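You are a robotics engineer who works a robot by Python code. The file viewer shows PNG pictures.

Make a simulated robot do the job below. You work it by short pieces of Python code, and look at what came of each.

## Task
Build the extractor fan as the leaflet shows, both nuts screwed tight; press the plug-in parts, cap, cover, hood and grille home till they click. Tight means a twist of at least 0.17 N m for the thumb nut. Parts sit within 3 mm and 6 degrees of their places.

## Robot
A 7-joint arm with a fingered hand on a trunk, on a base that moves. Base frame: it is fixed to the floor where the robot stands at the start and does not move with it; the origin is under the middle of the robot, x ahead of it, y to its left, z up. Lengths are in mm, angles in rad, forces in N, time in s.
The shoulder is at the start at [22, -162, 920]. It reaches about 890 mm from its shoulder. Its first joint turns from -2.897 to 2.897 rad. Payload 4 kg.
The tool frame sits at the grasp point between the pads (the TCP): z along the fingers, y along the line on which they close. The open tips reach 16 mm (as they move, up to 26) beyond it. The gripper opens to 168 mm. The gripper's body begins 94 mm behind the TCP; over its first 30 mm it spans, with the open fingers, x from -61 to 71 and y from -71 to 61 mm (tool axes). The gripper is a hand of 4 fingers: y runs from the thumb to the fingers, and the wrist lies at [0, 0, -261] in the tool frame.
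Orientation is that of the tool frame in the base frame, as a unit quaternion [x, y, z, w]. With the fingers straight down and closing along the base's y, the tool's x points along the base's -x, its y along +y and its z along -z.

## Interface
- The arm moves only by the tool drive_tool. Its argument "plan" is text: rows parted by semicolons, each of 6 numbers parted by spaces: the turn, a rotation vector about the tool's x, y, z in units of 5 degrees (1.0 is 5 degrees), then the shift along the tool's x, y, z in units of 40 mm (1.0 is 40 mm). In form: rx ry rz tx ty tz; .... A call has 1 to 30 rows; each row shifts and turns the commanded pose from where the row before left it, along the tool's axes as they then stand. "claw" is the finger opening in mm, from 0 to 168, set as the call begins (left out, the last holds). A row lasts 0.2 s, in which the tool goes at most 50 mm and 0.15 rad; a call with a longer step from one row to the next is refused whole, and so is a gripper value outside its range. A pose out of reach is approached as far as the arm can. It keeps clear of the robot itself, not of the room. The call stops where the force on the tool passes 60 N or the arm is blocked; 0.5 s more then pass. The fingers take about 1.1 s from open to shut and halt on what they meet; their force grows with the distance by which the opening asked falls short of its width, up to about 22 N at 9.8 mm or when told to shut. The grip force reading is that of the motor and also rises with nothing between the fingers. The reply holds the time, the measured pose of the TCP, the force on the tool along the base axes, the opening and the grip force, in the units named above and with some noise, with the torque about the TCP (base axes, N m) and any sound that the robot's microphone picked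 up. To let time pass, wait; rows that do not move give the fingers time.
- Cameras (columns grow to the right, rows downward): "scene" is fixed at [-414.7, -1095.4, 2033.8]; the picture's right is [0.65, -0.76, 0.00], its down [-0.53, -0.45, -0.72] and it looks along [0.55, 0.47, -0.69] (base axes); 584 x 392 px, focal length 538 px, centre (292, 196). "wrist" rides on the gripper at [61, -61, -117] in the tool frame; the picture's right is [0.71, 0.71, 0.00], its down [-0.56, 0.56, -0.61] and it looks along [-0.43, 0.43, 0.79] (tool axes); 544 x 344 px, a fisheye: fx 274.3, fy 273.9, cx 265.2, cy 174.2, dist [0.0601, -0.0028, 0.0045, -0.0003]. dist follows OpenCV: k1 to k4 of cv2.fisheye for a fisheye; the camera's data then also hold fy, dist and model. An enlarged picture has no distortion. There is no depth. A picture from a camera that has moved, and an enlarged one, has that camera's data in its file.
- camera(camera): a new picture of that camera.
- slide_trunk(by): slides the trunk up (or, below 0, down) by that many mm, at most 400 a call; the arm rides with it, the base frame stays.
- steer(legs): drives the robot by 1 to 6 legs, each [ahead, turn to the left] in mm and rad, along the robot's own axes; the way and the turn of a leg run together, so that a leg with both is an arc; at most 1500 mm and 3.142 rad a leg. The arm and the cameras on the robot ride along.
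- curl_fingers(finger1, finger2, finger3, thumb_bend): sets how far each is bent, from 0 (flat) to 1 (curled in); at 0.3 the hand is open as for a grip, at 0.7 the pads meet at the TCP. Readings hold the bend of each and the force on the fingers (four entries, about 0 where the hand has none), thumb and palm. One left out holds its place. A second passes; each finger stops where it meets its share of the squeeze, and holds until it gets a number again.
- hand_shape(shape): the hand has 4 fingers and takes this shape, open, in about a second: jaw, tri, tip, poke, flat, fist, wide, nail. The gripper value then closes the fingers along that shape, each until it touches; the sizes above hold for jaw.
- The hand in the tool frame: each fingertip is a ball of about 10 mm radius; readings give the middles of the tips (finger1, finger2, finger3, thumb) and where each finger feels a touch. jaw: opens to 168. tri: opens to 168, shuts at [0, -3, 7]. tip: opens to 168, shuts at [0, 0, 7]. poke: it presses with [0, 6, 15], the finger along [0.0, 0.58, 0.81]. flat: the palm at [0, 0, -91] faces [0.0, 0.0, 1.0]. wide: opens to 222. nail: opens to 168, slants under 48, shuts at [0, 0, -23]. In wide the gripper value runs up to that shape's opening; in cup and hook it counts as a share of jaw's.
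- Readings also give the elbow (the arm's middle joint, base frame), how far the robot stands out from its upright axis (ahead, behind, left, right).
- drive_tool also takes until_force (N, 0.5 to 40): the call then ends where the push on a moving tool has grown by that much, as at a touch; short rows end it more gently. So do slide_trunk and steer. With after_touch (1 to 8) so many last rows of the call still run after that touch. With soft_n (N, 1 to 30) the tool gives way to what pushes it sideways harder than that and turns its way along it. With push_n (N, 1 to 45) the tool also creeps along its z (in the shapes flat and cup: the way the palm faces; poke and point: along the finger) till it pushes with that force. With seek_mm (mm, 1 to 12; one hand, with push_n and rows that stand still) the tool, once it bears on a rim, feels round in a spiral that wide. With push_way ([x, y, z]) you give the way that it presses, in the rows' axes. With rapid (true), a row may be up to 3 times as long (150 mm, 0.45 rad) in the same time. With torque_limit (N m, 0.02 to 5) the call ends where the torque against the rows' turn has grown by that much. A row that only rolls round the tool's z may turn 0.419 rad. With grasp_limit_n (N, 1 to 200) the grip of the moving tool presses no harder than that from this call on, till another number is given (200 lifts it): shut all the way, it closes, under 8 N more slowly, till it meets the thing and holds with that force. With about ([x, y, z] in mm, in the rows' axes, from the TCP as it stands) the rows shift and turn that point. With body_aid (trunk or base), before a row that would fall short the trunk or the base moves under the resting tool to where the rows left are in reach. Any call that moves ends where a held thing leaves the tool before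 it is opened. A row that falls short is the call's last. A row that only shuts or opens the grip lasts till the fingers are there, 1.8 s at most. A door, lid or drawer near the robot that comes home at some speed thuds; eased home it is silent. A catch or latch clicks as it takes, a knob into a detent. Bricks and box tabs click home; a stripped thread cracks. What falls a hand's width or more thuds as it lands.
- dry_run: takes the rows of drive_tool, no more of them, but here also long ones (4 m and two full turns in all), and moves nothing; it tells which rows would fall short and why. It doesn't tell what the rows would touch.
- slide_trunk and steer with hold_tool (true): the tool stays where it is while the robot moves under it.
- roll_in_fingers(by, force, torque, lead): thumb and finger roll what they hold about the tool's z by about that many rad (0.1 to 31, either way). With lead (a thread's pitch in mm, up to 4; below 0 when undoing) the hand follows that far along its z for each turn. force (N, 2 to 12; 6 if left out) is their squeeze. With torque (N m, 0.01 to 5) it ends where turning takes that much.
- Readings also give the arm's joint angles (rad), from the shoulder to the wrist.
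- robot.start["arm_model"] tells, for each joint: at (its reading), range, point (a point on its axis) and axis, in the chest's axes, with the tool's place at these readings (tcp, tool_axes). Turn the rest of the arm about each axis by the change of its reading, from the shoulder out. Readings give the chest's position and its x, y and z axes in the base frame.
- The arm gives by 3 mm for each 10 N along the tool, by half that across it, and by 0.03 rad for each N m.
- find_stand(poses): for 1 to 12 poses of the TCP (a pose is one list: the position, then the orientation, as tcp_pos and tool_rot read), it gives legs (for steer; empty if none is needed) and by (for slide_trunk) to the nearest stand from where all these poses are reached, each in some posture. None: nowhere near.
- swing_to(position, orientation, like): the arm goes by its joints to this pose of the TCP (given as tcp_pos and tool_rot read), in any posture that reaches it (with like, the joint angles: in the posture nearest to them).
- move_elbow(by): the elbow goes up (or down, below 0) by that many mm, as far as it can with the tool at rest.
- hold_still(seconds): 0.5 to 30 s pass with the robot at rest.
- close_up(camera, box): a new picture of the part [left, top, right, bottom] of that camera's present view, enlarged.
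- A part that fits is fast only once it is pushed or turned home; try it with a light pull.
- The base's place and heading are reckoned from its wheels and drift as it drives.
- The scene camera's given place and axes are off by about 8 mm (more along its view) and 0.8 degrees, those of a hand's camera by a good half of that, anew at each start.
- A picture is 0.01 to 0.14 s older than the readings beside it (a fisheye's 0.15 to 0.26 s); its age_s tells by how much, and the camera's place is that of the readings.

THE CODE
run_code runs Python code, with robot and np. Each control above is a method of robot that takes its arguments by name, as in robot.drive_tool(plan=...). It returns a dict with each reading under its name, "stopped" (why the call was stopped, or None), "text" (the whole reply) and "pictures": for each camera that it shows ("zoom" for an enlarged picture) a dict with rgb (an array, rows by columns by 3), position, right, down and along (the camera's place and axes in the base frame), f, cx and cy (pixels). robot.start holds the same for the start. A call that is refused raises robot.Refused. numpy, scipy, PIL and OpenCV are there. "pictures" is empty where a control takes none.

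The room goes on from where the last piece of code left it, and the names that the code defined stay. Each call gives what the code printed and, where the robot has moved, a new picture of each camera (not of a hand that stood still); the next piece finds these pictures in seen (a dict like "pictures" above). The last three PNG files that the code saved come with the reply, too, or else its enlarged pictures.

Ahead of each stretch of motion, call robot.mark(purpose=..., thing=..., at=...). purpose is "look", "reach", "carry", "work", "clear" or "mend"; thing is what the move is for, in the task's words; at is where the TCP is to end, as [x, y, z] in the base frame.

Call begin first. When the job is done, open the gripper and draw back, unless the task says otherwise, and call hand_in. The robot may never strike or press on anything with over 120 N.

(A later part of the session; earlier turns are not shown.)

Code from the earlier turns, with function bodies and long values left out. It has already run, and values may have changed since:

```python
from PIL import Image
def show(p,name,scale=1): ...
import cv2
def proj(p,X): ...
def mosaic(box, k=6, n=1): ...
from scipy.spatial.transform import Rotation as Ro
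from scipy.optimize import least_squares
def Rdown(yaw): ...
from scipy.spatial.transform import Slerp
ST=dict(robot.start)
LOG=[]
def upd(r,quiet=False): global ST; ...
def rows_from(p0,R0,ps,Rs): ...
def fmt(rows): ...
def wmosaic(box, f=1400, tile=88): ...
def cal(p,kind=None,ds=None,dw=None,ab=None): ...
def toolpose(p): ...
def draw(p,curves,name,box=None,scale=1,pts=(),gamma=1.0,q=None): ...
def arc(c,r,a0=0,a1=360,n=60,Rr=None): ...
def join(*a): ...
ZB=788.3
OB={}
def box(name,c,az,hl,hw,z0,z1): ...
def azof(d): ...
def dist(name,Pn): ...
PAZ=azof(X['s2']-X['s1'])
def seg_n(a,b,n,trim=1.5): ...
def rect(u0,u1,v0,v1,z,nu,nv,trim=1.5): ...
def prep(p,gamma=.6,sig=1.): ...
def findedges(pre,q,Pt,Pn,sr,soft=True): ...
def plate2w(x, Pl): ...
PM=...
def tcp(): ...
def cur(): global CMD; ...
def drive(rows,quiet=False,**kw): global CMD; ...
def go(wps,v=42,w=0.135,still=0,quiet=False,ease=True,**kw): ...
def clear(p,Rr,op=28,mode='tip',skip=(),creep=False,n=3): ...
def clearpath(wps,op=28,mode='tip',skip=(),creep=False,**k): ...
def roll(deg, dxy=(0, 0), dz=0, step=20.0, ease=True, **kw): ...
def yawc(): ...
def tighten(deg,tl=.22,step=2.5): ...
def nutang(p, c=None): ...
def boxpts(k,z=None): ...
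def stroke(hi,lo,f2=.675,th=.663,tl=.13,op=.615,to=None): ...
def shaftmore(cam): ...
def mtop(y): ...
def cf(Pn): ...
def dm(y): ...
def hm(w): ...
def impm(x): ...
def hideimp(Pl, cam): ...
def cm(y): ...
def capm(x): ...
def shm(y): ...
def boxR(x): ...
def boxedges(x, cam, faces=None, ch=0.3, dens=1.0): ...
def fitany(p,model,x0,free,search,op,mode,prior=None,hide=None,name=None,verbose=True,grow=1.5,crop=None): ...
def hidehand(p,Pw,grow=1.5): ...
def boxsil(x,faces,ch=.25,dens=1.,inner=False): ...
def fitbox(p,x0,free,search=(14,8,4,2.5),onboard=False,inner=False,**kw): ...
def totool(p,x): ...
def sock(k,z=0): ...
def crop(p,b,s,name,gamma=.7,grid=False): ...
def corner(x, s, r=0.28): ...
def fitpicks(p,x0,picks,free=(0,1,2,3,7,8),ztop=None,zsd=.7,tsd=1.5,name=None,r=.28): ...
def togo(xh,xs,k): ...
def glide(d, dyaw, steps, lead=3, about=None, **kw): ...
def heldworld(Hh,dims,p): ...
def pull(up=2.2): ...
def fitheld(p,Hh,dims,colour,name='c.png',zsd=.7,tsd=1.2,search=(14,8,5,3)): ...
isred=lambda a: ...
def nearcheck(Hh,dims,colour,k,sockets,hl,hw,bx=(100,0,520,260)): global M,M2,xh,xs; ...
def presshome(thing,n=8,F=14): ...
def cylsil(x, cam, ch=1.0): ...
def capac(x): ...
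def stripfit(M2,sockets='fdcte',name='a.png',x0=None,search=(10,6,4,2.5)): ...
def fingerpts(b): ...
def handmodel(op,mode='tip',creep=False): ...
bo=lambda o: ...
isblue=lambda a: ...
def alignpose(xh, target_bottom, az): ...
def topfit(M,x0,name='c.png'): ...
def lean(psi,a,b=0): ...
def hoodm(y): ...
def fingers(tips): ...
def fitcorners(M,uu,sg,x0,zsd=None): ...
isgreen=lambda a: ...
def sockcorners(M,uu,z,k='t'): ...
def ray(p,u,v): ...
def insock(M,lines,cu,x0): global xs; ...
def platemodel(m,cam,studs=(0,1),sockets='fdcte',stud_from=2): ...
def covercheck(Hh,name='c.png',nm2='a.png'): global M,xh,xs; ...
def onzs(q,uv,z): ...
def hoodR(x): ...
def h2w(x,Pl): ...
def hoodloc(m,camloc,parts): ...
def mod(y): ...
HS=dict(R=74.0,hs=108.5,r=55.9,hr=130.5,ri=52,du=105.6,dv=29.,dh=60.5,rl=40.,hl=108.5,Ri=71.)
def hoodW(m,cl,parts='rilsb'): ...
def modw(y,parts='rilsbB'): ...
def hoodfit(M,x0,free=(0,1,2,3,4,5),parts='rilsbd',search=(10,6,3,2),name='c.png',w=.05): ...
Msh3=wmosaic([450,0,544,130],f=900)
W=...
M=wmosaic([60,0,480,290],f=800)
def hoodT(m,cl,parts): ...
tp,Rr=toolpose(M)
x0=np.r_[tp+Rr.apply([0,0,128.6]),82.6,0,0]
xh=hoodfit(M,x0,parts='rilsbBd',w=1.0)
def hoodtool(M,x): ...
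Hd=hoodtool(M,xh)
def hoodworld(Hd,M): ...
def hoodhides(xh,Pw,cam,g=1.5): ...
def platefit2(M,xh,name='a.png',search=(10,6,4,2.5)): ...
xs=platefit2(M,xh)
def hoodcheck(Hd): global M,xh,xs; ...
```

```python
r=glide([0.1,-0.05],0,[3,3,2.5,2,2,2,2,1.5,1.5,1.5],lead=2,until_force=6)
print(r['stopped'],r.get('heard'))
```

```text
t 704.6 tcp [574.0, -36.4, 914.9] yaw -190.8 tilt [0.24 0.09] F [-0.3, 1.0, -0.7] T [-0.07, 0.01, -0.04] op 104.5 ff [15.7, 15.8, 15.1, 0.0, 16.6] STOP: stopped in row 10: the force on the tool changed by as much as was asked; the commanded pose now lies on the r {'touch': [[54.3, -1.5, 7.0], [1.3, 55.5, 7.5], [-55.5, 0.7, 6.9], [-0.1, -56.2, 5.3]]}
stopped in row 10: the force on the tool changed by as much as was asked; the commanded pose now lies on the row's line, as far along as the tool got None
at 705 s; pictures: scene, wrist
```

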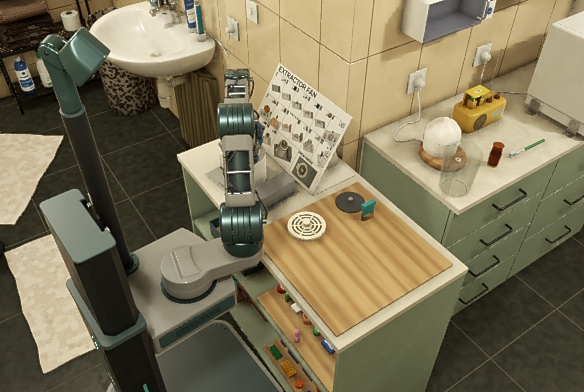

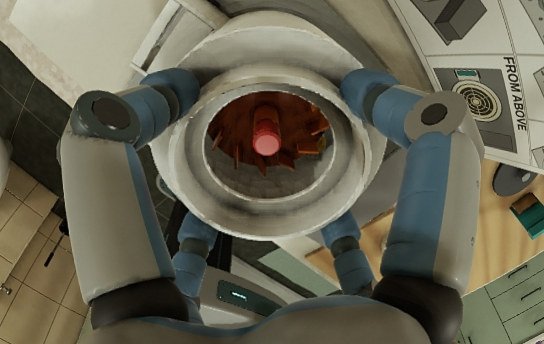

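```python
r=presshome('hood',n=8,F=16); print(r['stopped'],r.get('heard'))
```

```text
t 706.8 tcp [573.7, -36.1, 913.4] yaw -190.9 tilt [0.24 0.09] F [-1.3, -0.1, -1.3] T [-0.05, 0.03, -0.01] op 104.7 ff [15.5, 16.0, 15.3, 0.0, 15.2] STOP: stopped in row 8: the force on the tool changed by as much as was asked; the commanded pose now lies on the ro {'touch': [[55.3, -0.9, 7.9], [1.6, 54.6, 6.4], [-55.4, 1.3, 6.9], [-1.1, -56.8, 6.2]], 'heard': 'snap'}
stopped in row 8: the force on the tool changed by as much as was asked; the commanded pose now lies on the row's line, as far along as the tool got snap
at 707 s; pictures: scene, wrist
```

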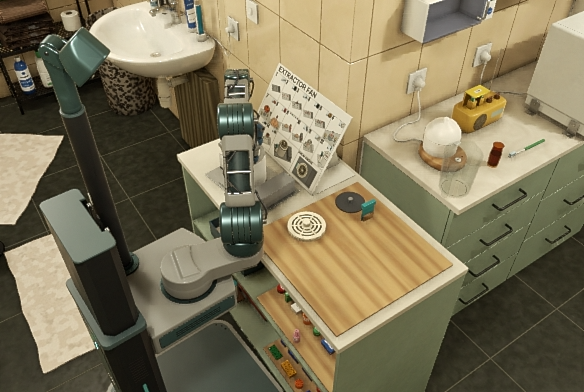

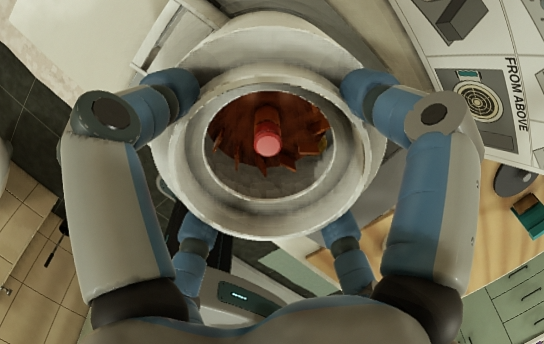

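```python
robot.mark(purpose='work',thing='hood',at=[573.7,-36.1,915])
print(pull(2.0))
d,da,Hd2=hoodcheck(Hd); xhood=xh.copy(); print(xhood)
```

```text
t 708.1 tcp [573.8, -36.1, 913.5] yaw -190.8 tilt [0.12 0.1 ] F [-1.4, 0.8, -4.7] T [-0.01, 0.0, -0.01] op 104.8 ff [15.4, 16.3, 16.2, 0.1, 16.2]  {'mean force': [-1.75, 1.1, -4.65], 'touch': [[54.8, -1.1, 6.9], [0.8, 55.3, 7.1], [-56.6, 0.5, 7.1], [-1.2, -56.0, 6.8]]}
(-4.65, None)
fit n 179 inl 165 med 0.32 [574.04 -35.46 785.16  82.83   0.16  -0.04]
{'bot': array([ -0.12,  -0.4 , 128.34]), 'top': array([ 0.1 , -0.3 , -1.46]), 'turn': np.float64(-93.61), 'tilt': array([-0.1 , -0.04])}
plate: n 59 inl 59 med 0.06 shift [ 1.13 -0.04  0.01] turn [-0.   -0.    0.35]
to go [0.49 0.27 0.51] turn -0.07 | reading-cmd [ 0.61  0.49 -2.05]
[574.04 -35.46 785.16  82.83   0.16  -0.04]
at 708 s; pictures: scene, wrist, c.png, a.png
```

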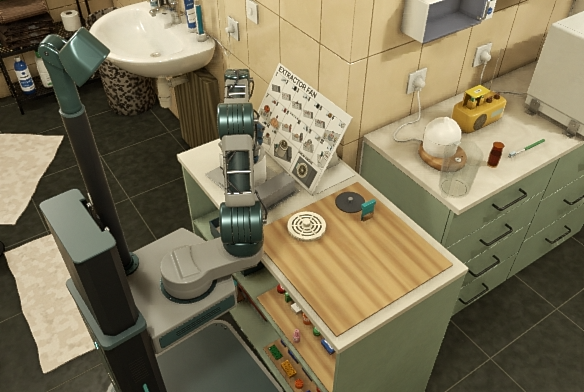

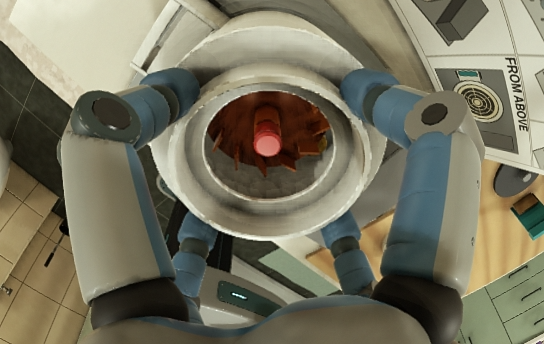

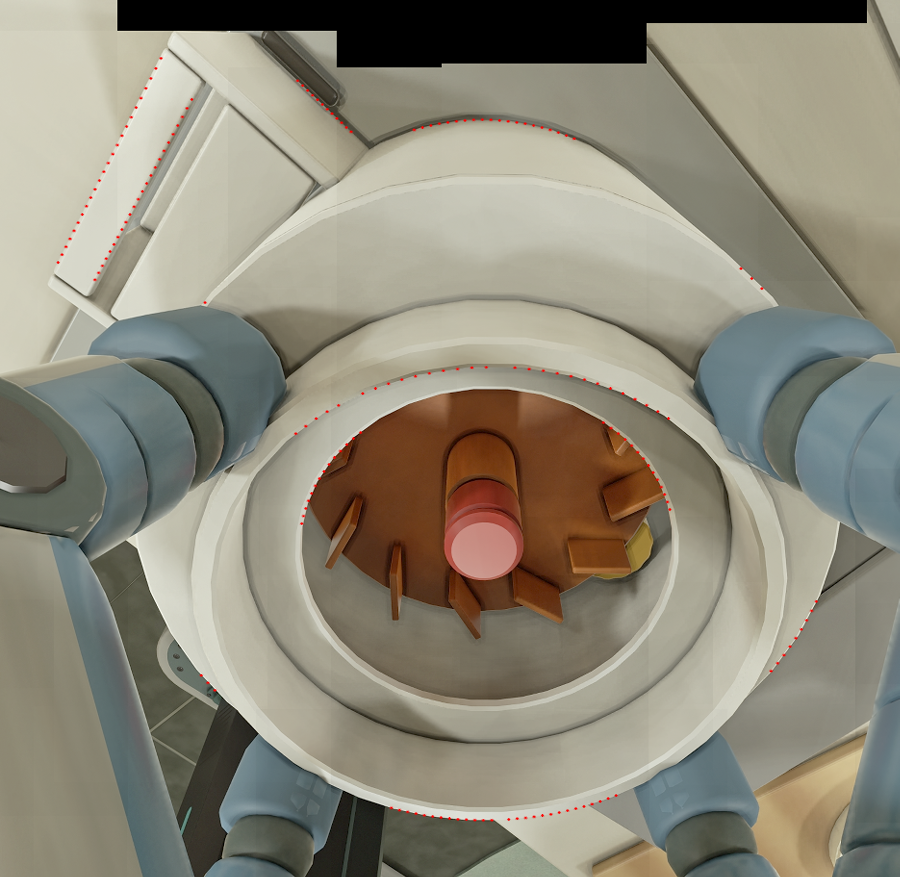

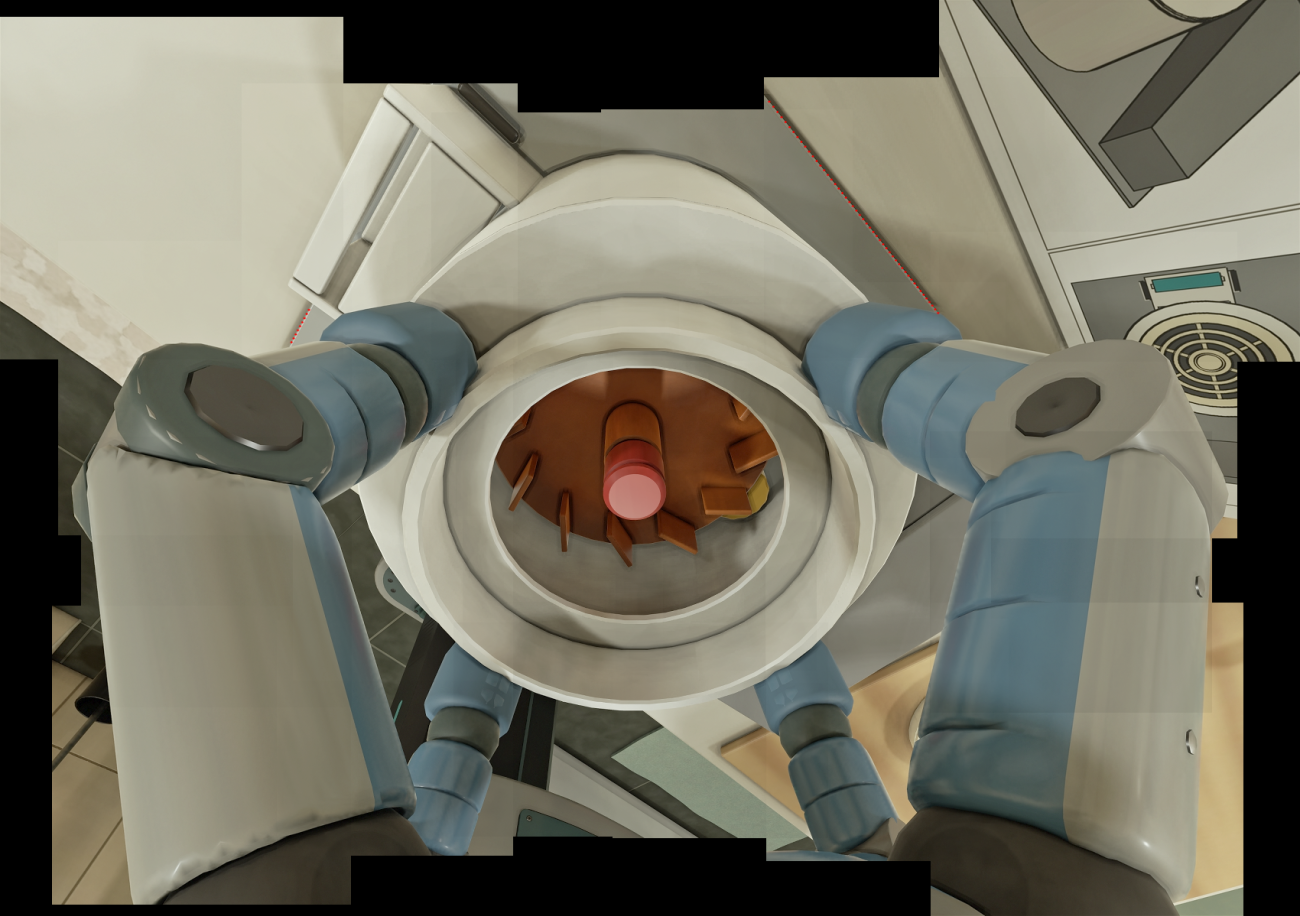

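```python
last=None
for i,l in enumerate(LOG):
    if 'bend' not in l: continue
    k=(l['shape'],tuple(np.round(np.array(l['bend'])/.03).astype(int)))
    if k!=last: print(i,l['time_s'],l['shape'],l['bend'],l['opening'],l['finger forces'],l['fingertips'][0])
    last=k
```

```text
gers [0.07, 0.66, 0.04, 0.65] 109.7 [0.1, 17.3, 0.0, 0.0, 18.6, 0.1] [121.3, -0.1, -11.2]
235 395.8 fingers [0.03, 0.66, 0.0, 0.65] 113.7 [0.0, 17.3, 0.0, 0.1, 18.4, 0.0] [124.5, 0.0, -12.9]
238 402.2 tip [0.05, 0.63, 0.04, 0.63] 29.5 [0.0, 0.0, 0.0, 0.0, 0.0, 0.0] [124.1, 0.2, -13.0]
240 405.3 tip [0.15, 0.66, 0.16, 0.65] 19.9 [0.0, 17.7, 0.0, 0.1, 17.8, 0.1] [112.3, 0.8, -3.9]
241 406.2 fingers [0.06, 0.66, 0.0, 0.65] 111.5 [0.0, 18.3, 0.0, 0.0, 18.2, 0.1] [124.5, 0.1, -12.6]
246 417.3 tip [0.05, 0.63, 0.02, 0.63] 31.7 [0.0, 0.0, 0.1, 0.1, 0.1, 0.1] [124.0, 0.3, -13.3]
248 420.2 tip [0.21, 0.66, 0.2, 0.65] 20.1 [0.1, 20.1, 0.0, 0.0, 22.6, 0.1] [105.3, -0.3, 0.8]
249 421.1 tip [0.26, 0.66, 0.26, 0.65] 20.1 [0.0, 19.2, 0.0, 0.0, 20.3, 0.0] [98.3, 0.0, 4.6]
255 425.6 tip [0.1, 0.63, 0.11, 0.63] 31.0 [0.1, 0.1, 0.1, 0.0, 0.0, 0.1] [116.4, -0.1, -7.3]
256 426.9 tip [0.05, 0.63, 0.04, 0.63] 30.9 [0.0, 0.0, 0.0, 0.1, 0.0, 0.0] [123.4, 0.4, -12.6]
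257 432.2 tip [0.04, 0.65, 0.05, 0.65] 23.2 [0.0, 0.1, 0.0, 0.0, 0.0, 0.0] [123.4, 0.4, -12.6]
258 435.7 tip [0.04, 0.65, 0.05, 0.64] 23.8 [0.0, 0.1, 0.0, 0.0, 0.3, 0.1] [123.4, 0.4, -12.6]
259 437.0 tip [0.15, 0.72, 0.15, 0.68] 14.5 [0.1, 9.5, 0.0, 0.1, 11.5, 0.0] [111.9, -0.3, -3.0]
260 438.7 tip [0.27, 0.72, 0.27, 0.68] 13.4 [0.1, 3.8, 0.0, 0.0, 4.4, 0.0] [96.9, 0.1, 5.1]
263 443.4 tip [0.05, 0.64, 0.05, 0.64] 23.7 [0.0, 0.0, 0.0, 0.0, 0.0, 0.0] [124.1, 0.6, -13.3]
264 444.4 tip [0.05, 0.64, 0.04, 0.64] 24.3 [0.0, 0.0, 0.1, 0.0, 0.0, 0.0] [124.1, 0.6, -13.3]
266 446.3 tip [0.05, 0.67, 0.04, 0.68] 9.1 [0.0, 2.9, 0.1, 0.0, 5.2, 0.0] [124.1, 0.6, -13.3]
267 447.8 tip [0.05, 0.7, 0.05, 0.7] 0.0 [0.0, 0.0, 0.1, 0.0, 0.1, 0.1] [123.7, 0.1, -12.4]
268 448.8 tip [0.05, 0.64, 0.04, 0.64] 23.0 [0.0, 0.0, 0.0, 0.0, 0.0, 0.0] [123.7, 0.1, -12.4]
269 451.6 tip [0.05, 0.65, 0.04, 0.64] 23.6 [0.1, 0.9, 0.0, 0.0, 0.1, 0.1] [123.7, 0.1, -12.4]
271 454.5 tip [0.21, 0.72, 0.25, 0.67] 14.7 [0.0, 9.3, 0.0, 0.0, 8.5, 0.1] [104.8, -0.7, 0.4]
272 456.3 tip [0.05, 0.65, 0.05, 0.64] 23.2 [0.0, 0.0, 0.0, 0.0, 0.0, 0.0] [122.8, 0.1, -11.8]
273 457.4 tip [0.05, 0.65, 0.04, 0.64] 22.6 [0.0, 1.7, 0.0, 0.0, 0.0, 0.0] [123.4, 0.3, -12.1]
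274 459.5 tip [0.13, 0.68, 0.14, 0.67] 13.0 [0.0, 2.2, 0.0, 0.1, 2.7, 0.0] [114.7, -0.5, -4.7]
275 461.6 tip [0.13, 0.67, 0.14, 0.67] 13.4 [0.0, 1.6, 0.1, 0.0, 1.6, 0.0] [113.8, -0.1, -4.1]
279 474.5 tip [0.05, 0.6, 0.05, 0.6] 40.2 [0.0, 0.0, 0.1, 0.0, 0.0, 0.1] [123.2, 0.0, -12.6]
281 476.9 jaw [0.29, 0.31, 0.29, 0.3] 167.4 [0.0, 0.0, 0.1, 0.0, 0.0, 0.0] [94.7, 0.0, 5.4]
282 481.2 jaw [0.64, 0.64, 0.64, 0.63] 27.2 [0.0, 0.0, 0.0, 0.1, 0.0, 0.0] [22.9, 0.1, 7.0]
284 484.7 jaw [0.67, 0.68, 0.68, 0.66] 17.9 [10.6, 10.1, 10.5, 0.0, 10.6, 0.0] [16.0, 0.1, 4.8]
285 489.8 jaw [0.68, 0.68, 0.68, 0.66] 17.9 [10.8, 10.9, 11.0, 0.1, 10.3, 0.0] [16.0, 0.1, 4.8]
286 492.9 jaw [0.67, 0.68, 0.68, 0.66] 17.8 [10.7, 9.9, 10.3, 0.0, 11.1, 0.1] [16.0, 0.1, 4.8]
287 495.4 jaw [0.68, 0.68, 0.68, 0.66] 17.8 [10.7, 10.7, 11.1, 0.1, 11.4, 0.0] [16.0, 0.1, 4.8]
288 497.1 jaw [0.64, 0.64, 0.64, 0.63] 26.7 [0.1, 0.0, 0.0, 0.1, 0.0, 0.1] [22.0, 0.6, 7.4]
290 499.5 tip [0.1, 0.31, 0.1, 0.3] 167.9 [0.0, 0.0, 0.0, 0.0, 0.0, 0.0] [118.9, 0.0, -9.1]
291 503.7 tip [0.04, 0.63, 0.04, 0.63] 27.7 [0.0, 0.0, 0.0, 0.0, 0.0, 0.1] [123.4, -0.5, -13.4]
293 507.7 tip [0.11, 0.67, 0.12, 0.66] 16.2 [0.0, 7.0, 0.0, 0.0, 7.1, 0.0] [117.3, 0.0, -6.9]
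294 512.6 tip [0.27, 0.67, 0.27, 0.66] 15.4 [0.0, 6.0, 0.0, 0.0, 6.0, 0.0] [96.8, 1.2, 5.1]
296 518.5 tip [0.27, 0.68, 0.27, 0.66] 16.8 [0.0, 20.9, 0.0, 0.0, 19.8, 0.0] [97.6, -0.3, 4.9]
299 522.9 tip [0.06, 0.63, 0.06, 0.63] 29.7 [0.0, 0.0, 0.1, 0.0, 0.1, 0.0] [122.6, -0.2, -12.3]
300 524.2 tip [0.05, 0.63, 0.04, 0.63] 29.3 [0.0, 0.0, 0.1, 0.0, 0.1, 0.1] [124.4, 0.2, -11.9]
301 525.1 jaw [0.3, 0.31, 0.29, 0.3] 167.3 [0.0, 0.0, 0.0, 0.0, 0.0, 0.1] [94.6, -0.4, 5.8]
302 529.1 jaw [0.58, 0.58, 0.58, 0.58] 50.2 [0.1, 0.0, 0.0, 0.1, 0.0, 0.1] [35.8, -0.3, 6.6]
304 532.9 jaw [0.62, 0.69, 0.62, 0.65] 26.0 [15.7, 5.6, 15.5, 0.0, 5.7, 0.1] [26.7, 0.5, 7.5]
310 545.4 jaw [0.58, 0.59, 0.59, 0.59] 46.4 [0.0, 0.1, 0.0, 0.0, 0.0, 0.0] [34.0, -0.2, 7.9]
311 548.5 jaw [0.59, 0.59, 0.59, 0.59] 46.6 [0.1, 0.0, 0.1, 0.1, 0.0, 0.1] [33.1, 0.8, 7.4]
312 550.7 jaw [0.62, 0.62, 0.61, 0.61] 36.2 [0.0, 0.1, 0.0, 0.0, 0.0, 0.0] [26.8, 0.4, 6.5]
313 552.2 jaw [0.65, 0.69, 0.65, 0.66] 21.5 [13.2, 7.0, 13.3, 0.0, 7.6, 0.0] [19.7, -0.2, 5.9]
320 565.5 jaw [0.61, 0.63, 0.61, 0.61] 39.0 [0.0, 0.0, 0.1, 0.0, 0.0, 0.0] [28.3, 0.4, 6.4]
323 573.3 jaw [0.65, 0.65, 0.66, 0.65] 23.2 [10.6, 12.2, 10.6, 0.1, 11.8, 0.0] [19.9, -0.3, 5.7]
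328 585.3 jaw [0.62, 0.62, 0.62, 0.62] 34.3 [0.0, 0.0, 0.1, 0.0, 0.1, 0.0] [26.3, -0.2, 7.0]
330 588.3 fingers [0.49, 0.62, 0.49, 0.62] 44.1 [0.0, 0.0, 0.0, 0.0, 0.1, 0.1] [53.5, 0.2, 11.2]
331 591.0 fingers [0.11, 0.62, 0.1, 0.62] 106.7 [0.1, 0.1, 0.0, 0.0, 0.1, 0.1] [117.9, -0.1, -9.2]
332 594.5 fingers [0.0, 0.62, 0.1, 0.62] 116.1 [0.1, 0.0, 0.0, 0.1, 0.0, 0.0] [125.9, 0.0, -14.9]
333 595.8 fingers [0.0, 0.61, 0.09, 0.68] 113.1 [0.0, 4.2, 0.0, 0.1, 4.3, 0.0] [125.9, 0.0, -14.9]
334 597.1 fingers [0.0, 0.65, 0.09, 0.62] 115.5 [0.0, 0.0, 0.0, 0.0, 0.1, 0.0] [125.9, 0.0, -14.9]
336 599.4 fingers [0.0, 0.64, 0.1, 0.68] 114.5 [0.0, 8.4, 0.1, 0.0, 9.2, 0.0] [125.9, 0.0, -14.9]
342 612.5 fingers [0.0, 0.65, 0.07, 0.67] 114.5 [0.0, 6.1, 0.0, 0.1, 4.1, 0.1] [125.9, 0.0, -14.9]
343 614.1 fingers [0.0, 0.63, 0.08, 0.69] 114.2 [0.0, 7.3, 0.0, 0.0, 7.4, 0.0] [125.9, 0.0, -14.9]
349 622.2 fingers [0.0, 0.59, 0.08, 0.58] 117.7 [0.0, 0.1, 0.0, 0.0, 0.0, 0.0] [125.9, 0.0, -14.9]
350 624.1 fingers [0.0, 0.58, 0.08, 0.58] 117.8 [0.0, 0.0, 0.1, 0.0, 0.0, 0.0] [125.9, 0.0, -14.9]
351 625.4 fingers [0.25, 0.58, 0.08, 0.58] 91.6 [0.0, 0.0, 0.0, 0.1, 0.1, 0.0] [101.3, 0.2, 3.2]
352 629.5 fingers [0.78, 0.58, 0.08, 0.58] 23.2 [0.0, 0.1, 0.0, 0.1, 0.1, 0.0] [-3.2, -0.4, -8.5]
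353 632.9 fingers [1.0, 0.58, 0.1, 0.58] 56.7 [0.0, 0.1, 0.0, 0.1, 0.0, 0.0] [-24.7, 0.0, -51.3]
355 637.4 fingers [1.0, 0.61, 0.1, 0.64] 51.6 [0.0, 4.3, 0.1, 0.1, 4.1, 0.0] [-24.7, 0.0, -51.3]
356 639.2 fingers [1.0, 0.6, 0.1, 0.65] 50.3 [0.0, 4.8, 0.0, 0.0, 4.8, 0.1] [-24.7, 0.0, -51.3]
357 644.1 fingers [1.0, 0.59, 0.06, 0.66] 51.1 [0.0, 5.0, 0.0, 0.0, 5.1, 0.1] [-24.7, 0.0, -51.3]
358 645.4 fingers [1.0, 0.58, 0.06, 0.68] 53.1 [0.1, 4.6, 0.0, 0.0, 4.4, 0.1] [-24.7, 0.0, -51.3]
359 647.0 fingers [1.0, 0.58, 0.06, 0.65] 51.1 [0.2, 3.0, 0.0, 0.2, 3.0, 0.1] [-24.7, 0.0, -51.3]
361 650.4 fingers [1.0, 0.59, 0.06, 0.65] 52.2 [0.1, 1.9, 0.0, 0.0, 1.1, 0.0] [-24.7, 0.0, -51.3]
362 652.0 fingers [1.0, 0.57, 0.06, 0.65] 50.3 [0.1, 3.3, 0.0, 0.0, 3.7, 0.0] [-24.7, 0.0, -51.3]
365 655.4 fingers [1.0, 0.51, 0.0, 0.58] 57.3 [0.0, 0.0, 0.1, 0.0, 0.1, 0.0] [-24.7, 0.0, -51.3]
366 657.5 fingers [1.0, 0.56, 0.0, 0.58] 57.3 [0.0, 0.0, 0.0, 0.0, 0.0, 0.0] [-24.7, 0.0, -51.3]
367 662.2 jaw [0.7, 0.67, 0.6, 0.7] 0.1 [0.2, 0.0, 0.0, 0.0, 0.0, 0.0] [7.7, -0.3, 7.9]
368 665.0 jaw [0.71, 0.69, 0.71, 0.7] 0.0 [0.0, 0.1, 0.0, 0.0, 0.0, 0.1] [7.3, -0.5, 6.9]
370 668.8 jaw [0.46, 0.46, 0.46, 0.46] 100.0 [0.1, 0.1, 0.0, 0.0, 0.1, 0.1] [60.1, -0.5, 7.5]
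371 669.7 tip [0.08, 0.31, 0.07, 0.3] 167.8 [0.1, 0.1, 0.0, 0.0, 0.1, 0.0] [120.6, 0.3, -9.9]
372 671.8 tip [0.05, 0.54, 0.06, 0.53] 69.0 [0.0, 0.1, 0.0, 0.1, 0.0, 0.0] [124.0, -0.3, -12.8]
373 673.5 tip [0.2, 0.58, 0.21, 0.56] 56.6 [0.0, 19.5, 0.0, 0.1, 19.5, 0.0] [105.8, -0.1, 0.2]
374 677.3 tip [0.27, 0.58, 0.28, 0.56] 56.4 [0.0, 19.6, 0.1, 0.1, 19.6, 0.1] [96.5, -0.1, 4.3]
377 683.1 tip [0.27, 0.59, 0.28, 0.56] 56.0 [0.1, 17.4, 0.0, 0.0, 20.9, 0.0] [96.5, -0.1, 4.3]
378 685.5 tip [0.05, 0.53, 0.05, 0.53] 71.1 [0.1, 0.0, 0.0, 0.0, 0.0, 0.0] [122.7, 0.1, -11.6]
380 689.8 jaw [0.29, 0.31, 0.29, 0.31] 166.2 [0.0, 0.0, 0.0, 0.0, 0.1, 0.1] [95.2, 0.7, 6.0]
381 691.3 jaw [0.39, 0.39, 0.39, 0.39] 131.0 [0.0, 0.0, 0.0, 0.0, 0.1, 0.1] [73.5, -0.1, 7.1]
382 692.6 jaw [0.45, 0.45, 0.45, 0.45] 104.6 [13.9, 14.0, 14.0, 0.1, 15.1, 0.0] [61.8, 0.9, 7.0]
at 708 s; pictures: none, as the robot has not moved
```

```python
am=robot.start['arm_model']; print(am)
print({k:ST[k] for k in ('chest position','chest axes','stands out','robot x, y, heading','trunk travel left (down, up)','elbow','joint angles')})
S=robot.camera(camera='scene')['pictures']['scene']
Ss=mosaic([325,175,395,235],k=6,n=3); show(Ss,'h.png',2.5)
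```

```text
{'at': [1.80118, -0.44035, -0.02374, 1.59453, -0.61645, 1.57062, -2.31518], 'range': [[-2.86234, 2.86234], [-2.35619, 2.35619], [-1.46608, 2.05949], [0.03491, 2.56563], [-1.46608, 1.46608], [-2.00713, 2.00713], [-3.00197, 3.00197]], 'point': [[60.0, 0.1, -159.7], [22.1, -161.5, -79.7], [22.1, -161.5, 0.1], [28.4, -190.6, 263.1], [72.4, -397.4, 299.1], [127.5, -448.2, 299.1], [127.5, -448.2, 229.1]], 'axis': [[-0.0001, -0.0001, -1.0], [-0.0001, -0.0001, -1.0], [0.978, 0.2084, -0.0001], [0.978, 0.2084, -0.0001], [-0.0001, -0.0001, -1.0], [0.6776, 0.7355, -0.0001], [0.0, -0.0001, -1.0]], 'slides': [False, False, False, False, False, False, False], 'tcp': [127.5, -448.2, 38.3], 'tool_axes': [[-1.0, 0.0001, 0.0], [0.0001, 1.0, -0.0001], [0.0, -0.0001, -1.0]]}
{'chest position': [56.9, -252.2, 1004.6], 'chest axes': [[0.9787, -0.2053, -0.0001], [0.2053, 0.9787, -0.0004], [0.0001, 0.0004, 1.0]], 'stands out': [554.0, 263.0, 411.0, 267.0], 'robot x, y, heading': [56.9, -249.5, -0.203], 'trunk travel left (down, up)': [-488.0, 102.0], 'elbow': [372.2, -237.2, 1223.2], 'joint angles': [0.251, -1.232, 0.449, 1.417, 0.002, 1.272, 2.532]}
at 708 s; pictures: h.png
```

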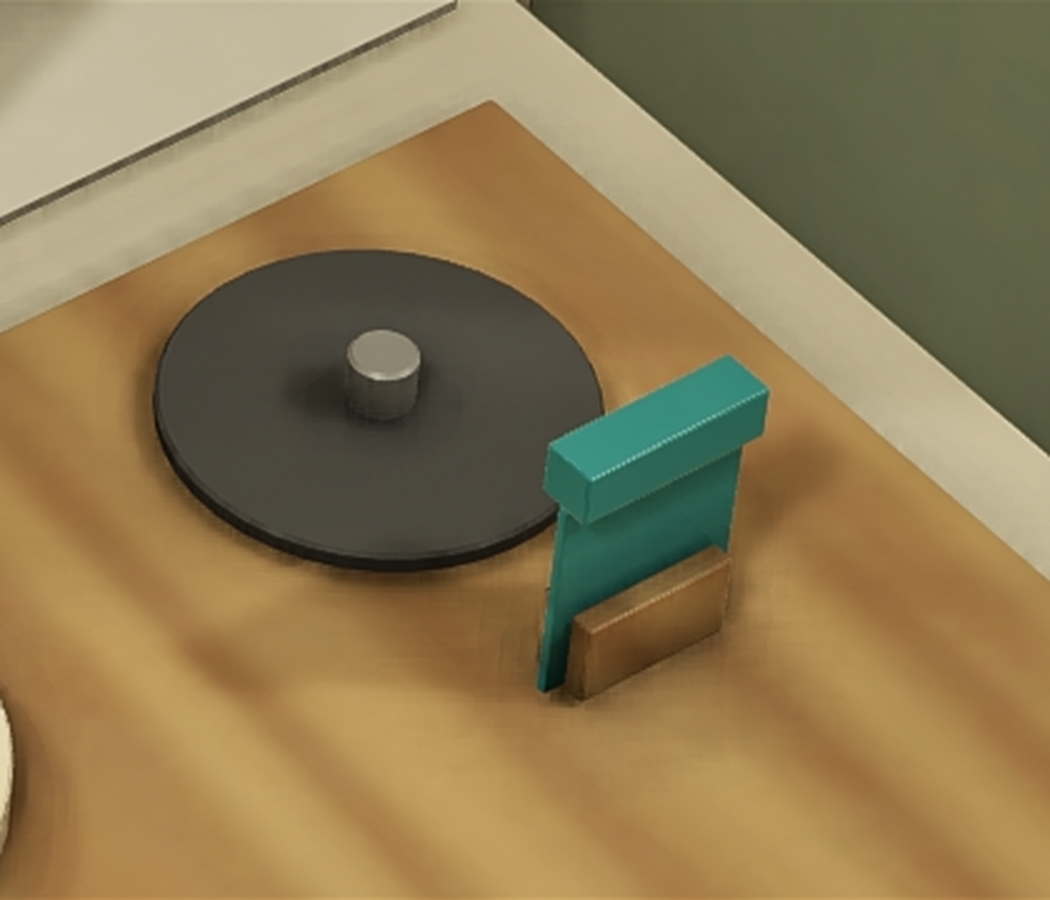

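```python
qs=cal(Ss); q3=cal(Msh3); s3=Msh3['rgb'].shape[1]/900
us=np.array([[549,447],[589,480],[769,391],[729,355],[544,487],[584,523],[765,433],[538,687],[545,693]])/2.5
u3=np.array([[514,618],[427,693],[547,829],[633,768],[440,605],[357,674],[477,805],[171,584],[163,597]])*s3
sg=[(1,-1,0),(1,1,0),(-1,1,0),(-1,-1,0),(1,-1,1),(1,1,1),(-1,1,1)]
def shpts(y):
    x=y[:9]; P_=[corner(x,s,.2) for s in sg]; Rb=boxR(x)
    P_+=[np.array(x[:3])+Rb.apply([y[9]/2,s*y[10]/2,-y[11]]) for s in(-1,1)]; return np.array(P_)
def f(y): return np.r_[(proj(qs,shpts(y))-us).ravel()/1.,(proj(q3,shpts(y)+y[12:15])-u3).ravel()/2.,y[12:15]/1.5,(y[2]-y[11]-ZB)/.5]
def shp(y): return shpts(y)
so=least_squares(f,np.r_[683,-476,857,164,50,12.6,14,0,0,50,3,70,0,0,0]); ysh=so.x; print(ysh.round(2),np.abs(so.fun).max())
print('bar lean axis',boxR(ysh).apply([0,0,1]), 'in its own axes',Ro.from_euler('z',-ysh[3],degrees=True).apply(boxR(ysh).apply([0,0,1])))
```

```text
[ 684.98 -475.82  855.27  164.61   50.03   13.76   13.2    -0.49    0.56   49.02    2.4    68.05   -0.38   -1.27    0.33] 1.1373778083159891
bar lean axis [0.01 0.01 1.  ] in its own axes [-0.01 -0.01  1.  ]
at 708 s; pictures: none, as the robot has not moved
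```

```python
for k in ('hood','hoodtop','duct'): OB.pop(k,None)
HC=np.array([574.0,-35.5]); HZ=785.2; HAZ=82.8
OB['hood']=('c',HC,74.3,HZ,HZ+107.8); OB['hoodtop']=('c',HC,56.2,HZ,HZ+129.8)
uh=np.array([np.cos(np.radians(HAZ)),np.sin(np.radians(HAZ))]); vh=np.array([-uh[1],uh[0]])
box('duct',HC+uh*87,HAZ,19.2,30.4,HZ,HZ+59); box('shutter',ysh[:2],ysh[3],25,7,ZB,855.3)
AL=20
Rp=lean(-105.4,-AL); Rq=lean(-97.2,-AL); print(Rp.apply([0,0,1]),Rp.apply([0,1,0]))
Gp=np.array([684.8,-476.4,855.3-4.5]); Pp=Gp-Rp.apply([0,0,6.]); print('pick',Pp)
Gq=np.r_[HC+uh*95.5,HZ+59+13.2-4.5+4]; Pq=Gq-Rq.apply([0,0,6.]); print('place',Pq)
print(clear(Pp,Rp,66,'tip',skip=('shutter',),creep=True)); print(clear(Pp,Rp,66,'tip',skip=('shutter',)))
print(clear(Pq,Rq,50,(0.03,.56,.03,.56),skip=('hoodtop',),n=5)); print(clear(Pq,Rq,50,(0.03,.56,.03,.56),n=2))
def longdry(ps):
    p0,R0=cur(); rows=rows_from(p0,R0,[a for a,b in ps],[b for a,b in ps]); print(robot.dry_run(plan=fmt(rows))['text'])
p0,R0=cur()
longdry([(p0+[0,0,45],R0),(np.array([640,-300,960.]),Rdown(-140)),(Pp+[0,0,45],Rp),(Pp,Rp),(Pp+[0,0,60],Rp),(np.array([620,-200,1000.]),Rq),(Pq+[0,0,140],Rq),(Pq+[0,0,65],Rq),(Pq,Rq)])
```

```text
[-0.09 -0.33 -0.94] [ 0.96 -0.27 -0.  ]
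pick [ 685.34 -474.42  856.44]
place [586.23  61.28 862.54]
[(-1.6, 'fk'), (14.8, 'filter'), (67.9, 'leaflet')]
[(22.5, 'fk'), (23.1, 'filter'), (67.9, 'leaflet')]
[(3.3, 'duct'), (14.5, 'hood'), (23.6, 'capon'), (29.9, 'shaft'), (41.1, 'imp')]
[(-7.5, 'hoodtop'), (3.3, 'duct')]
would fall short: row 6, 7, 8, 9 (row 6: joint 5 at its end (1 is at the shoulder); short by 109.0 mm and 0.052 rad; another posture of the arm reaches the last pose; with body_aid the robot looks for a place from which the rows are in reach)
fingertips at the last pose, as now bent (base frame): [[593.0, 117.0, 835.0], [647.0, 51.0, 856.0], [579.0, 1.0, 877.0], [525.0, 67.0, 856.0]]
at 708 s; pictures: scene, wrist
```

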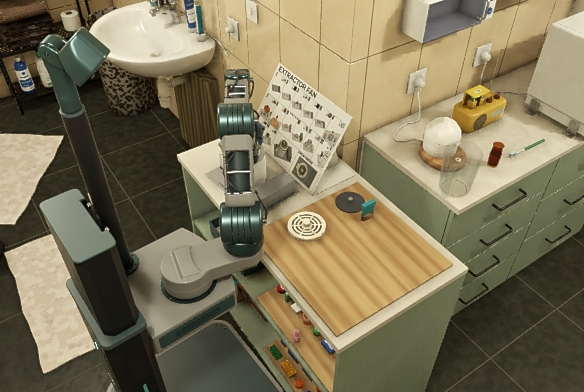

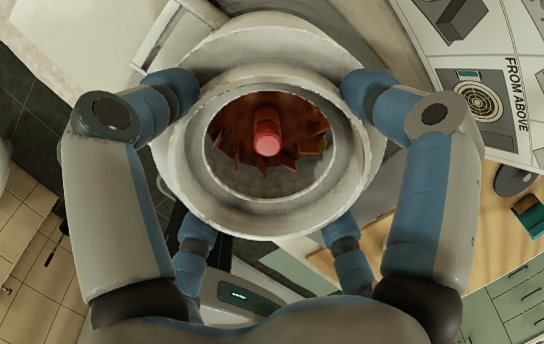

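```python
AT=np.array(am['at']); RG=np.array(am['range']); PT=np.array(am['point']); AX=np.array(am['axis']); AX/=np.linalg.norm(AX,axis=1)[:,None]
T0=np.array(am['tcp']); TA=Ro.from_matrix(np.array(am['tool_axes']).T)
def fk(qj,cp=None,cR=None,all_=False):
    cp=np.array(ST['chest position']) if cp is None else cp; cR=Ro.from_matrix(np.array(ST['chest axes']).T) if cR is None else cR
    Rr=np.eye(3); t=np.zeros(3); pts=[]
    for i in range(7):
        pts.append(Rr@PT[i]+t); Ri=Ro.from_rotvec(AX[i]*(qj[i]-AT[i])).as_matrix(); t=t+Rr@(PT[i]-Ri@PT[i]); Rr=Rr@Ri
    p=cp+cR.apply(Rr@T0+t); Ro_=cR*Ro.from_matrix(Rr)*TA
    return (p,Ro_,cp+cR.apply(np.array(pts))) if all_ else (p,Ro_)
qn=np.array(ST['joint angles']); p,Rr,pts=fk(qn,all_=True); print(p,tcp(),(Rr*Ro.from_quat(ST['tool_rot']).inv()).magnitude(),pts.round())
def ik(p,Rt,q0,cp=None,cR=None,wq=.3):
    def f(qj):
        a,b=fk(qj,cp,cR); return np.r_[(a-p),(b*Rt.inv()).as_rotvec()*300,(qj-q0)*wq]
    so=least_squares(f,np.clip(q0,RG[:,0]+.021,RG[:,1]-.021),bounds=(RG[:,0]+.02,RG[:,1]-.02)); return so.x,np.linalg.norm(so.fun[:6])
def follow(ps,q0,cp=None,cR=None,n=6,pr=True):
    p0,R0=fk(q0,cp,cR); qj=q0.copy(); worst=0
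    for p1,R1 in ps:
        sl=Slerp([0,1],Ro.concatenate([R0,R1]))
        for s in np.linspace(0,1,n+1)[1:]:
            qj,e=ik(p0+(p1-p0)*s,sl(s),qj,cp,cR); worst=max(worst,e)
        if pr: print(np.round(p1),qj.round(2),'err %.1f'%e)
        p0,R0=p1,R1
    return qj,worst
p0,R0=cur()
PS=[(p0+[0,0,45],R0),(np.array([640,-300,960.]),Rdown(-140)),(Pp+[0,0,45],Rp),(Pp,Rp),(Pp+[0,0,60],Rp),(np.array([620,-200,1000.]),Rq),(Pq+[0,0,140],Rq),(Pq+[0,0,65],Rq),(Pq,Rq)]
for dz in (0,100):
    print(dz); cp=np.array(ST['chest position'])+[0,0,dz]; q1,_=ik(p0,R0,qn,cp); follow(PS,q1,cp)
```

```text
[573.38 -36.28 915.35] [573.8 -36.1 913.5] 0.0009287139990042878 [[ 116. -264.  845.]
 [ 265. -338.  925.]
 [ 265. -338. 1005.]
 [ 369. -235. 1225.]
 [ 521.  -87. 1198.]
 [ 573.  -37. 1176.]
 [ 573.  -37. 1106.]]
0
[573. -37. 961.] [ 0.21 -1.18  0.4   1.33 -0.    1.41  2.53] err 0.0
[ 640. -300.  960.] [ 0.63 -1.05  0.4   1.34 -0.    1.4   1.08] err 0.0
[ 685. -474.  901.] [ 0.17 -0.37  0.66  1.23  1.02  1.17 -0.69] err 0.0
[ 685. -474.  856.] [ 0.26 -0.48  0.67  1.36  0.78  1.08 -0.42] err 0.0
[ 685. -474.  916.] [ 0.08 -0.27  0.67  1.15  1.14  1.2  -0.85] err 0.0
[ 620. -200. 1000.] [-0.72  0.13  0.37  1.37  1.45  1.26 -0.91] err 19.5
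[ 586.   61. 1003.] [-1.01 -0.05  0.53  1.18  1.45  1.36 -0.47] err 72.5
[586.  61. 928.] [-0.97 -0.09  0.68  1.15  1.32  1.37 -0.32] err 34.8
[586.  61. 863.] [-0.94 -0.12  0.84  1.08  1.21  1.36 -0.2 ] err 7.8
100
[573. -37. 961.] [ 0.29 -1.27  0.53  1.49 -0.    1.12  2.54] err 0.0
[ 640. -300.  960.] [ 0.7  -1.13  0.51  1.52 -0.    1.11  1.09] err 0.0
[ 685. -474.  901.] [ 0.5  -0.78  0.82  1.3   0.68  1.04 -0.26] err 0.0
[ 685. -474.  856.] [ 0.53 -0.8   0.91  1.31  0.59  0.96 -0.15] err 0.0
[ 685. -474.  916.] [ 0.48 -0.76  0.8   1.29  0.72  1.06 -0.3 ] err 0.0
[ 620. -200. 1000.] [ 0.13 -1.01  0.53  1.44  1.01  1.29 -0.16] err 0.0
[ 586.   61. 1003.] [-0.96 -0.1   0.74  1.13  1.27  1.37 -0.27] err 23.7
[586.  61. 928.] [-0.75 -0.38  1.    0.91  1.35  1.4  -0.27] err 0.0
[586.  61. 863.] [-0.51 -0.7   1.28  0.63  1.45  1.42 -0.3 ] err 0.0
at 708 s; pictures: none, as the robot has not moved
```

```python
def hoodclear(p,Rr,mode,op=50):
    Hm_=handmodel(op,mode); Pn=np.asarray(p)+Rr.apply(Hm_[:,:3]); rr=np.hypot(*(Pn[:,:2]-HC).T); z=Pn[:,2]-HZ
    def ring(r0,r1,z0,z1): return np.hypot(np.maximum(0,np.maximum(r0-rr,rr-r1)),np.maximum(0,np.maximum(z0-z,z-z1)))-Hm_[:,3]
    return dict(wall=ring(70.5,74.3,0,107.8).min().round(1),ledge=ring(40,74.3,104.8,107.8).min().round(1),rim=ring(51.7,56.2,107,129.8).min().round(1),cap=ring(0,9,0,99.3).min().round(1))
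cp=np.array(ST['chest position'])+[0,0,95]
for AL in (12,14,16):
    Rp=lean(-105.4,-AL); Rq=lean(-97.2,-AL); Pp=Gp-Rp.apply([0,0,6.]); Pq=Gq-Rq.apply([0,0,6.])
    print(AL,hoodclear(Pq-[0,0,2],Rq,(0.,.56,0.,.56)),hoodclear(Pq-[0,0,2],Rq,(0.06,.54,0.06,.54)),clear(Pp,Rp,66,'tip',skip=('shutter',),creep=True,n=1))
    PS=[(np.array([640,-300,980.]),Rdown(-140)),(Pp+[0,0,45],Rp),(Pp,Rp),(Pp+[0,0,60],Rp),(np.array([610,-150,1000.]),lean(-99,-5)),(Pq+[0,10,135],lean(-97.2,-5)),(Pq+[0,0,65],Rq),(Pq,Rq)]
    follow(PS,qn,cp)
```

```text
12 {'wall': np.float64(17.3), 'ledge': np.float64(7.2), 'rim': np.float64(15.3), 'cap': np.float64(13.7)} {'wall': np.float64(19.0), 'ledge': np.float64(8.3), 'rim': np.float64(16.4), 'cap': np.float64(6.3)} [(11.9, 'fk')]
[ 640. -300.  980.] [ 0.68 -1.11  0.47  1.49 -0.    1.18  1.09] err 0.0
[ 685. -475.  902.] [ 0.63 -0.84  0.79  1.28  0.44  1.08 -0.13] err 0.0
[ 685. -475.  857.] [ 0.65 -0.85  0.87  1.3   0.38  0.99 -0.05] err 0.0
[ 685. -475.  917.] [ 0.62 -0.82  0.76  1.27  0.47  1.12 -0.16] err 0.0
[ 610. -150. 1000.] [ 0.44 -1.26  0.48  1.41  0.24  1.3   0.54] err 0.0
[586.  70. 998.] [-0.12 -1.03  0.72  1.04  0.38  1.45  0.69] err 0.0
[586.  60. 928.] [-0.2  -0.96  0.83  1.11  0.49  1.36  0.61] err 0.0
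[586.  60. 863.] [-0.12 -1.03  0.96  1.11  0.32  1.24  0.78] err 0.0
14 {'wall': np.float64(17.3), 'ledge': np.float64(11.2), 'rim': np.float64(17.1), 'cap': np.float64(16.1)} {'wall': np.float64(19.0), 'ledge': np.float64(11.1), 'rim': np.float64(17.0), 'cap': np.float64(8.6)} [(8.5, 'fk')]
[ 640. -300.  980.] [ 0.68 -1.11  0.47  1.49 -0.    1.18  1.09] err 0.0
[ 685. -475.  902.] [ 0.6  -0.82  0.79  1.29  0.51  1.08 -0.17] err 0.0
[ 685. -475.  857.] [ 0.62 -0.84  0.87  1.31  0.43  0.98 -0.08] err 0.0
[ 685. -475.  917.] [ 0.59 -0.81  0.77  1.28  0.54  1.11 -0.2 ] err 0.0
[ 610. -150. 1000.] [ 0.43 -1.26  0.48  1.41  0.24  1.3   0.54] err 0.0
[586.  71. 998.] [-0.12 -1.02  0.71  1.04  0.37  1.45  0.69] err 0.0
[586.  61. 928.] [-0.31 -0.86  0.82  1.13  0.59  1.37  0.51] err 0.0
[586.  61. 863.] [-0.2  -0.96  0.96  1.12  0.38  1.26  0.72] err 0.0
16 {'wall': np.float64(17.3), 'ledge': np.float64(15.4), 'rim': np.float64(18.6), 'cap': np.float64(18.9)} {'wall': np.float64(18.9), 'ledge': np.float64(14.4), 'rim': np.float64(16.8), 'cap': np.float64(11.4)} [(5.1, 'fk')]
[ 640. -300.  980.] [ 0.68 -1.11  0.47  1.49 -0.    1.18  1.09] err 0.0
[ 685. -475.  902.] [ 0.56 -0.8   0.8   1.3   0.57  1.06 -0.2 ] err 0.0
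[ 685. -475.  857.] [ 0.59 -0.82  0.88  1.31  0.49  0.98 -0.11] err 0.0
[ 685. -475.  917.] [ 0.55 -0.79  0.77  1.29  0.61  1.09 -0.24] err 0.0
[ 610. -150. 1000.] [ 0.43 -1.25  0.48  1.42  0.24  1.3   0.55] err 0.0
[586.  71. 998.] [-0.12 -1.02  0.71  1.04  0.37  1.45  0.7 ] err 0.0
[586.  61. 928.] [-0.42 -0.73  0.82  1.15  0.7   1.37  0.4 ] err 0.0
[586.  61. 863.] [-0.29 -0.87  0.95  1.14  0.45  1.27  0.66] err 0.0
at 708 s; pictures: none, as the robot has not moved
```

```python
AL=14
Rp=lean(-105.4,-AL); Rq=lean(-97.2,-AL); Pp=Gp-Rp.apply([0,0,6.]); Pq=Gq-Rq.apply([0,0,6.])
robot.mark(purpose='clear',thing='hood',at=[573.5,-36.3,1000])
r=drive([np.zeros(6)],claw=130)
r=upd(robot.slide_trunk(by=88)); CMD=None
print(r['chest position'],r['trunk travel left (down, up)'],r['joint angles'])
PS=[(np.array([640,-300,980.]),Rdown(-140)),(Pp+[0,0,45],Rp),(Pp,Rp),(Pp+[0,0,60],Rp),(np.array([610,-150,1000.]),lean(-99,-5)),(Pq+[0,10,135],lean(-97.2,-5)),(Pq+[0,0,65],Rq),(Pq,Rq)]
longdry(PS)
```

```text
t 709.2 tcp [573.9, -37.4, 915.9] yaw -190.9 tilt [0.25 0.21] F [-0.1, 0.4, 1.1] T [0.0, -0.02, 0.0] op 131.9 ff [0.0, 0.1, 0.0, 0.1, 0.1]  {'mean force': [-1.09, 0.57, -1.76]}
t 710.8 tcp [573.0, -37.8, 1002.4] yaw -190.8 tilt [0.24 0.09] F [0.1, -0.5, -0.3] T [-0.02, 0.0, 0.0] op 130.9 ff [0.1, 0.1, 0.0, 0.0, 0.1]  {}
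[57.4, -251.7, 1092.7] [-576.0, 14.0] [0.26, -1.241, 0.456, 1.408, 0.003, 1.274, 2.531]
every row is in reach
fingertips at the last pose, as now bent (base frame): [[595.0, 131.0, 838.0], [659.0, 50.0, 856.0], [577.0, -13.0, 874.0], [513.0, 69.0, 856.0]]
at 711 s; pictures: scene, wrist
```

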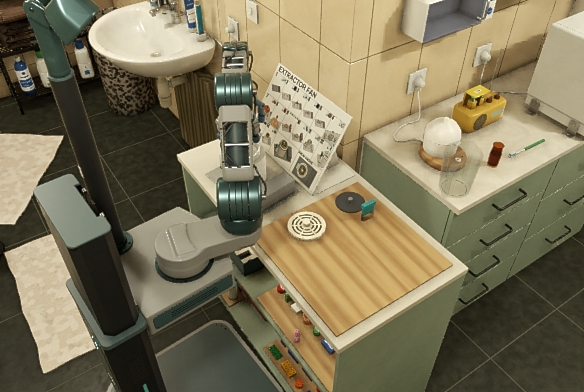

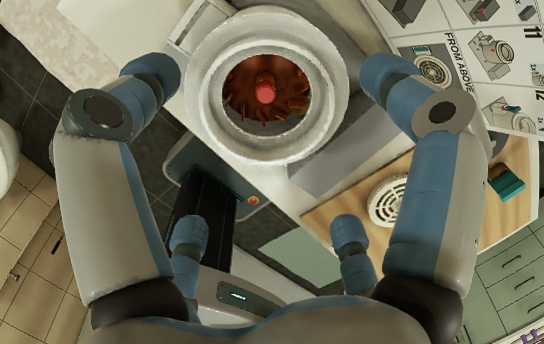

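```python
W=[([635,-280,975],lean(-145,-4)),([683,-465,915],Rp),(Pp+[0,0,36],Rp,20)]
clearpath(W,op=130,mode='jaw')
robot.mark(purpose='reach',thing='shutter',at=list(Pp.round(1)))
r=go(W,v=44)
r=upd(robot.hand_shape(shape='tip')); print(r['joint angles'],r['chest position'])
M=wmosaic([150,0,400,220],f=1100); show(M,'a.png',1100/M['rgb'].shape[1]); print(M['rgb'].shape)
```

```text
[(20.3, 'leaflet', array([ 655., -359.,  949.])), (47.5, 'shutter', array([ 685., -475.,  893.])), (49.3, 'fk', array([ 685., -475.,  893.]))]
t 714.0 tcp [684.9, -475.7, 891.1] yaw -105.3 tilt [ -3.89 -13.27] F [-0.7, -0.5, 0.4] T [0.0, -0.05, -0.03] op 130.9 ff [0.0, 0.0, 0.0, 0.0, 0.0]  {}
t 714.9 tcp [684.9, -475.3, 891.4] yaw -105.3 tilt [ -3.83 -13.36] F [0.3, 0.1, 0.7] T [0.0, 0.03, -0.01] op 167.7 ff [0.0, 0.0, 0.1, 0.0, 0.0]  {}
[0.583, -0.801, 0.791, 1.311, 0.494, 1.058, -0.152] [58.0, -253.1, 1094.7]
(1059, 1245, 3)
at 715 s; pictures: scene, wrist, a.png
```

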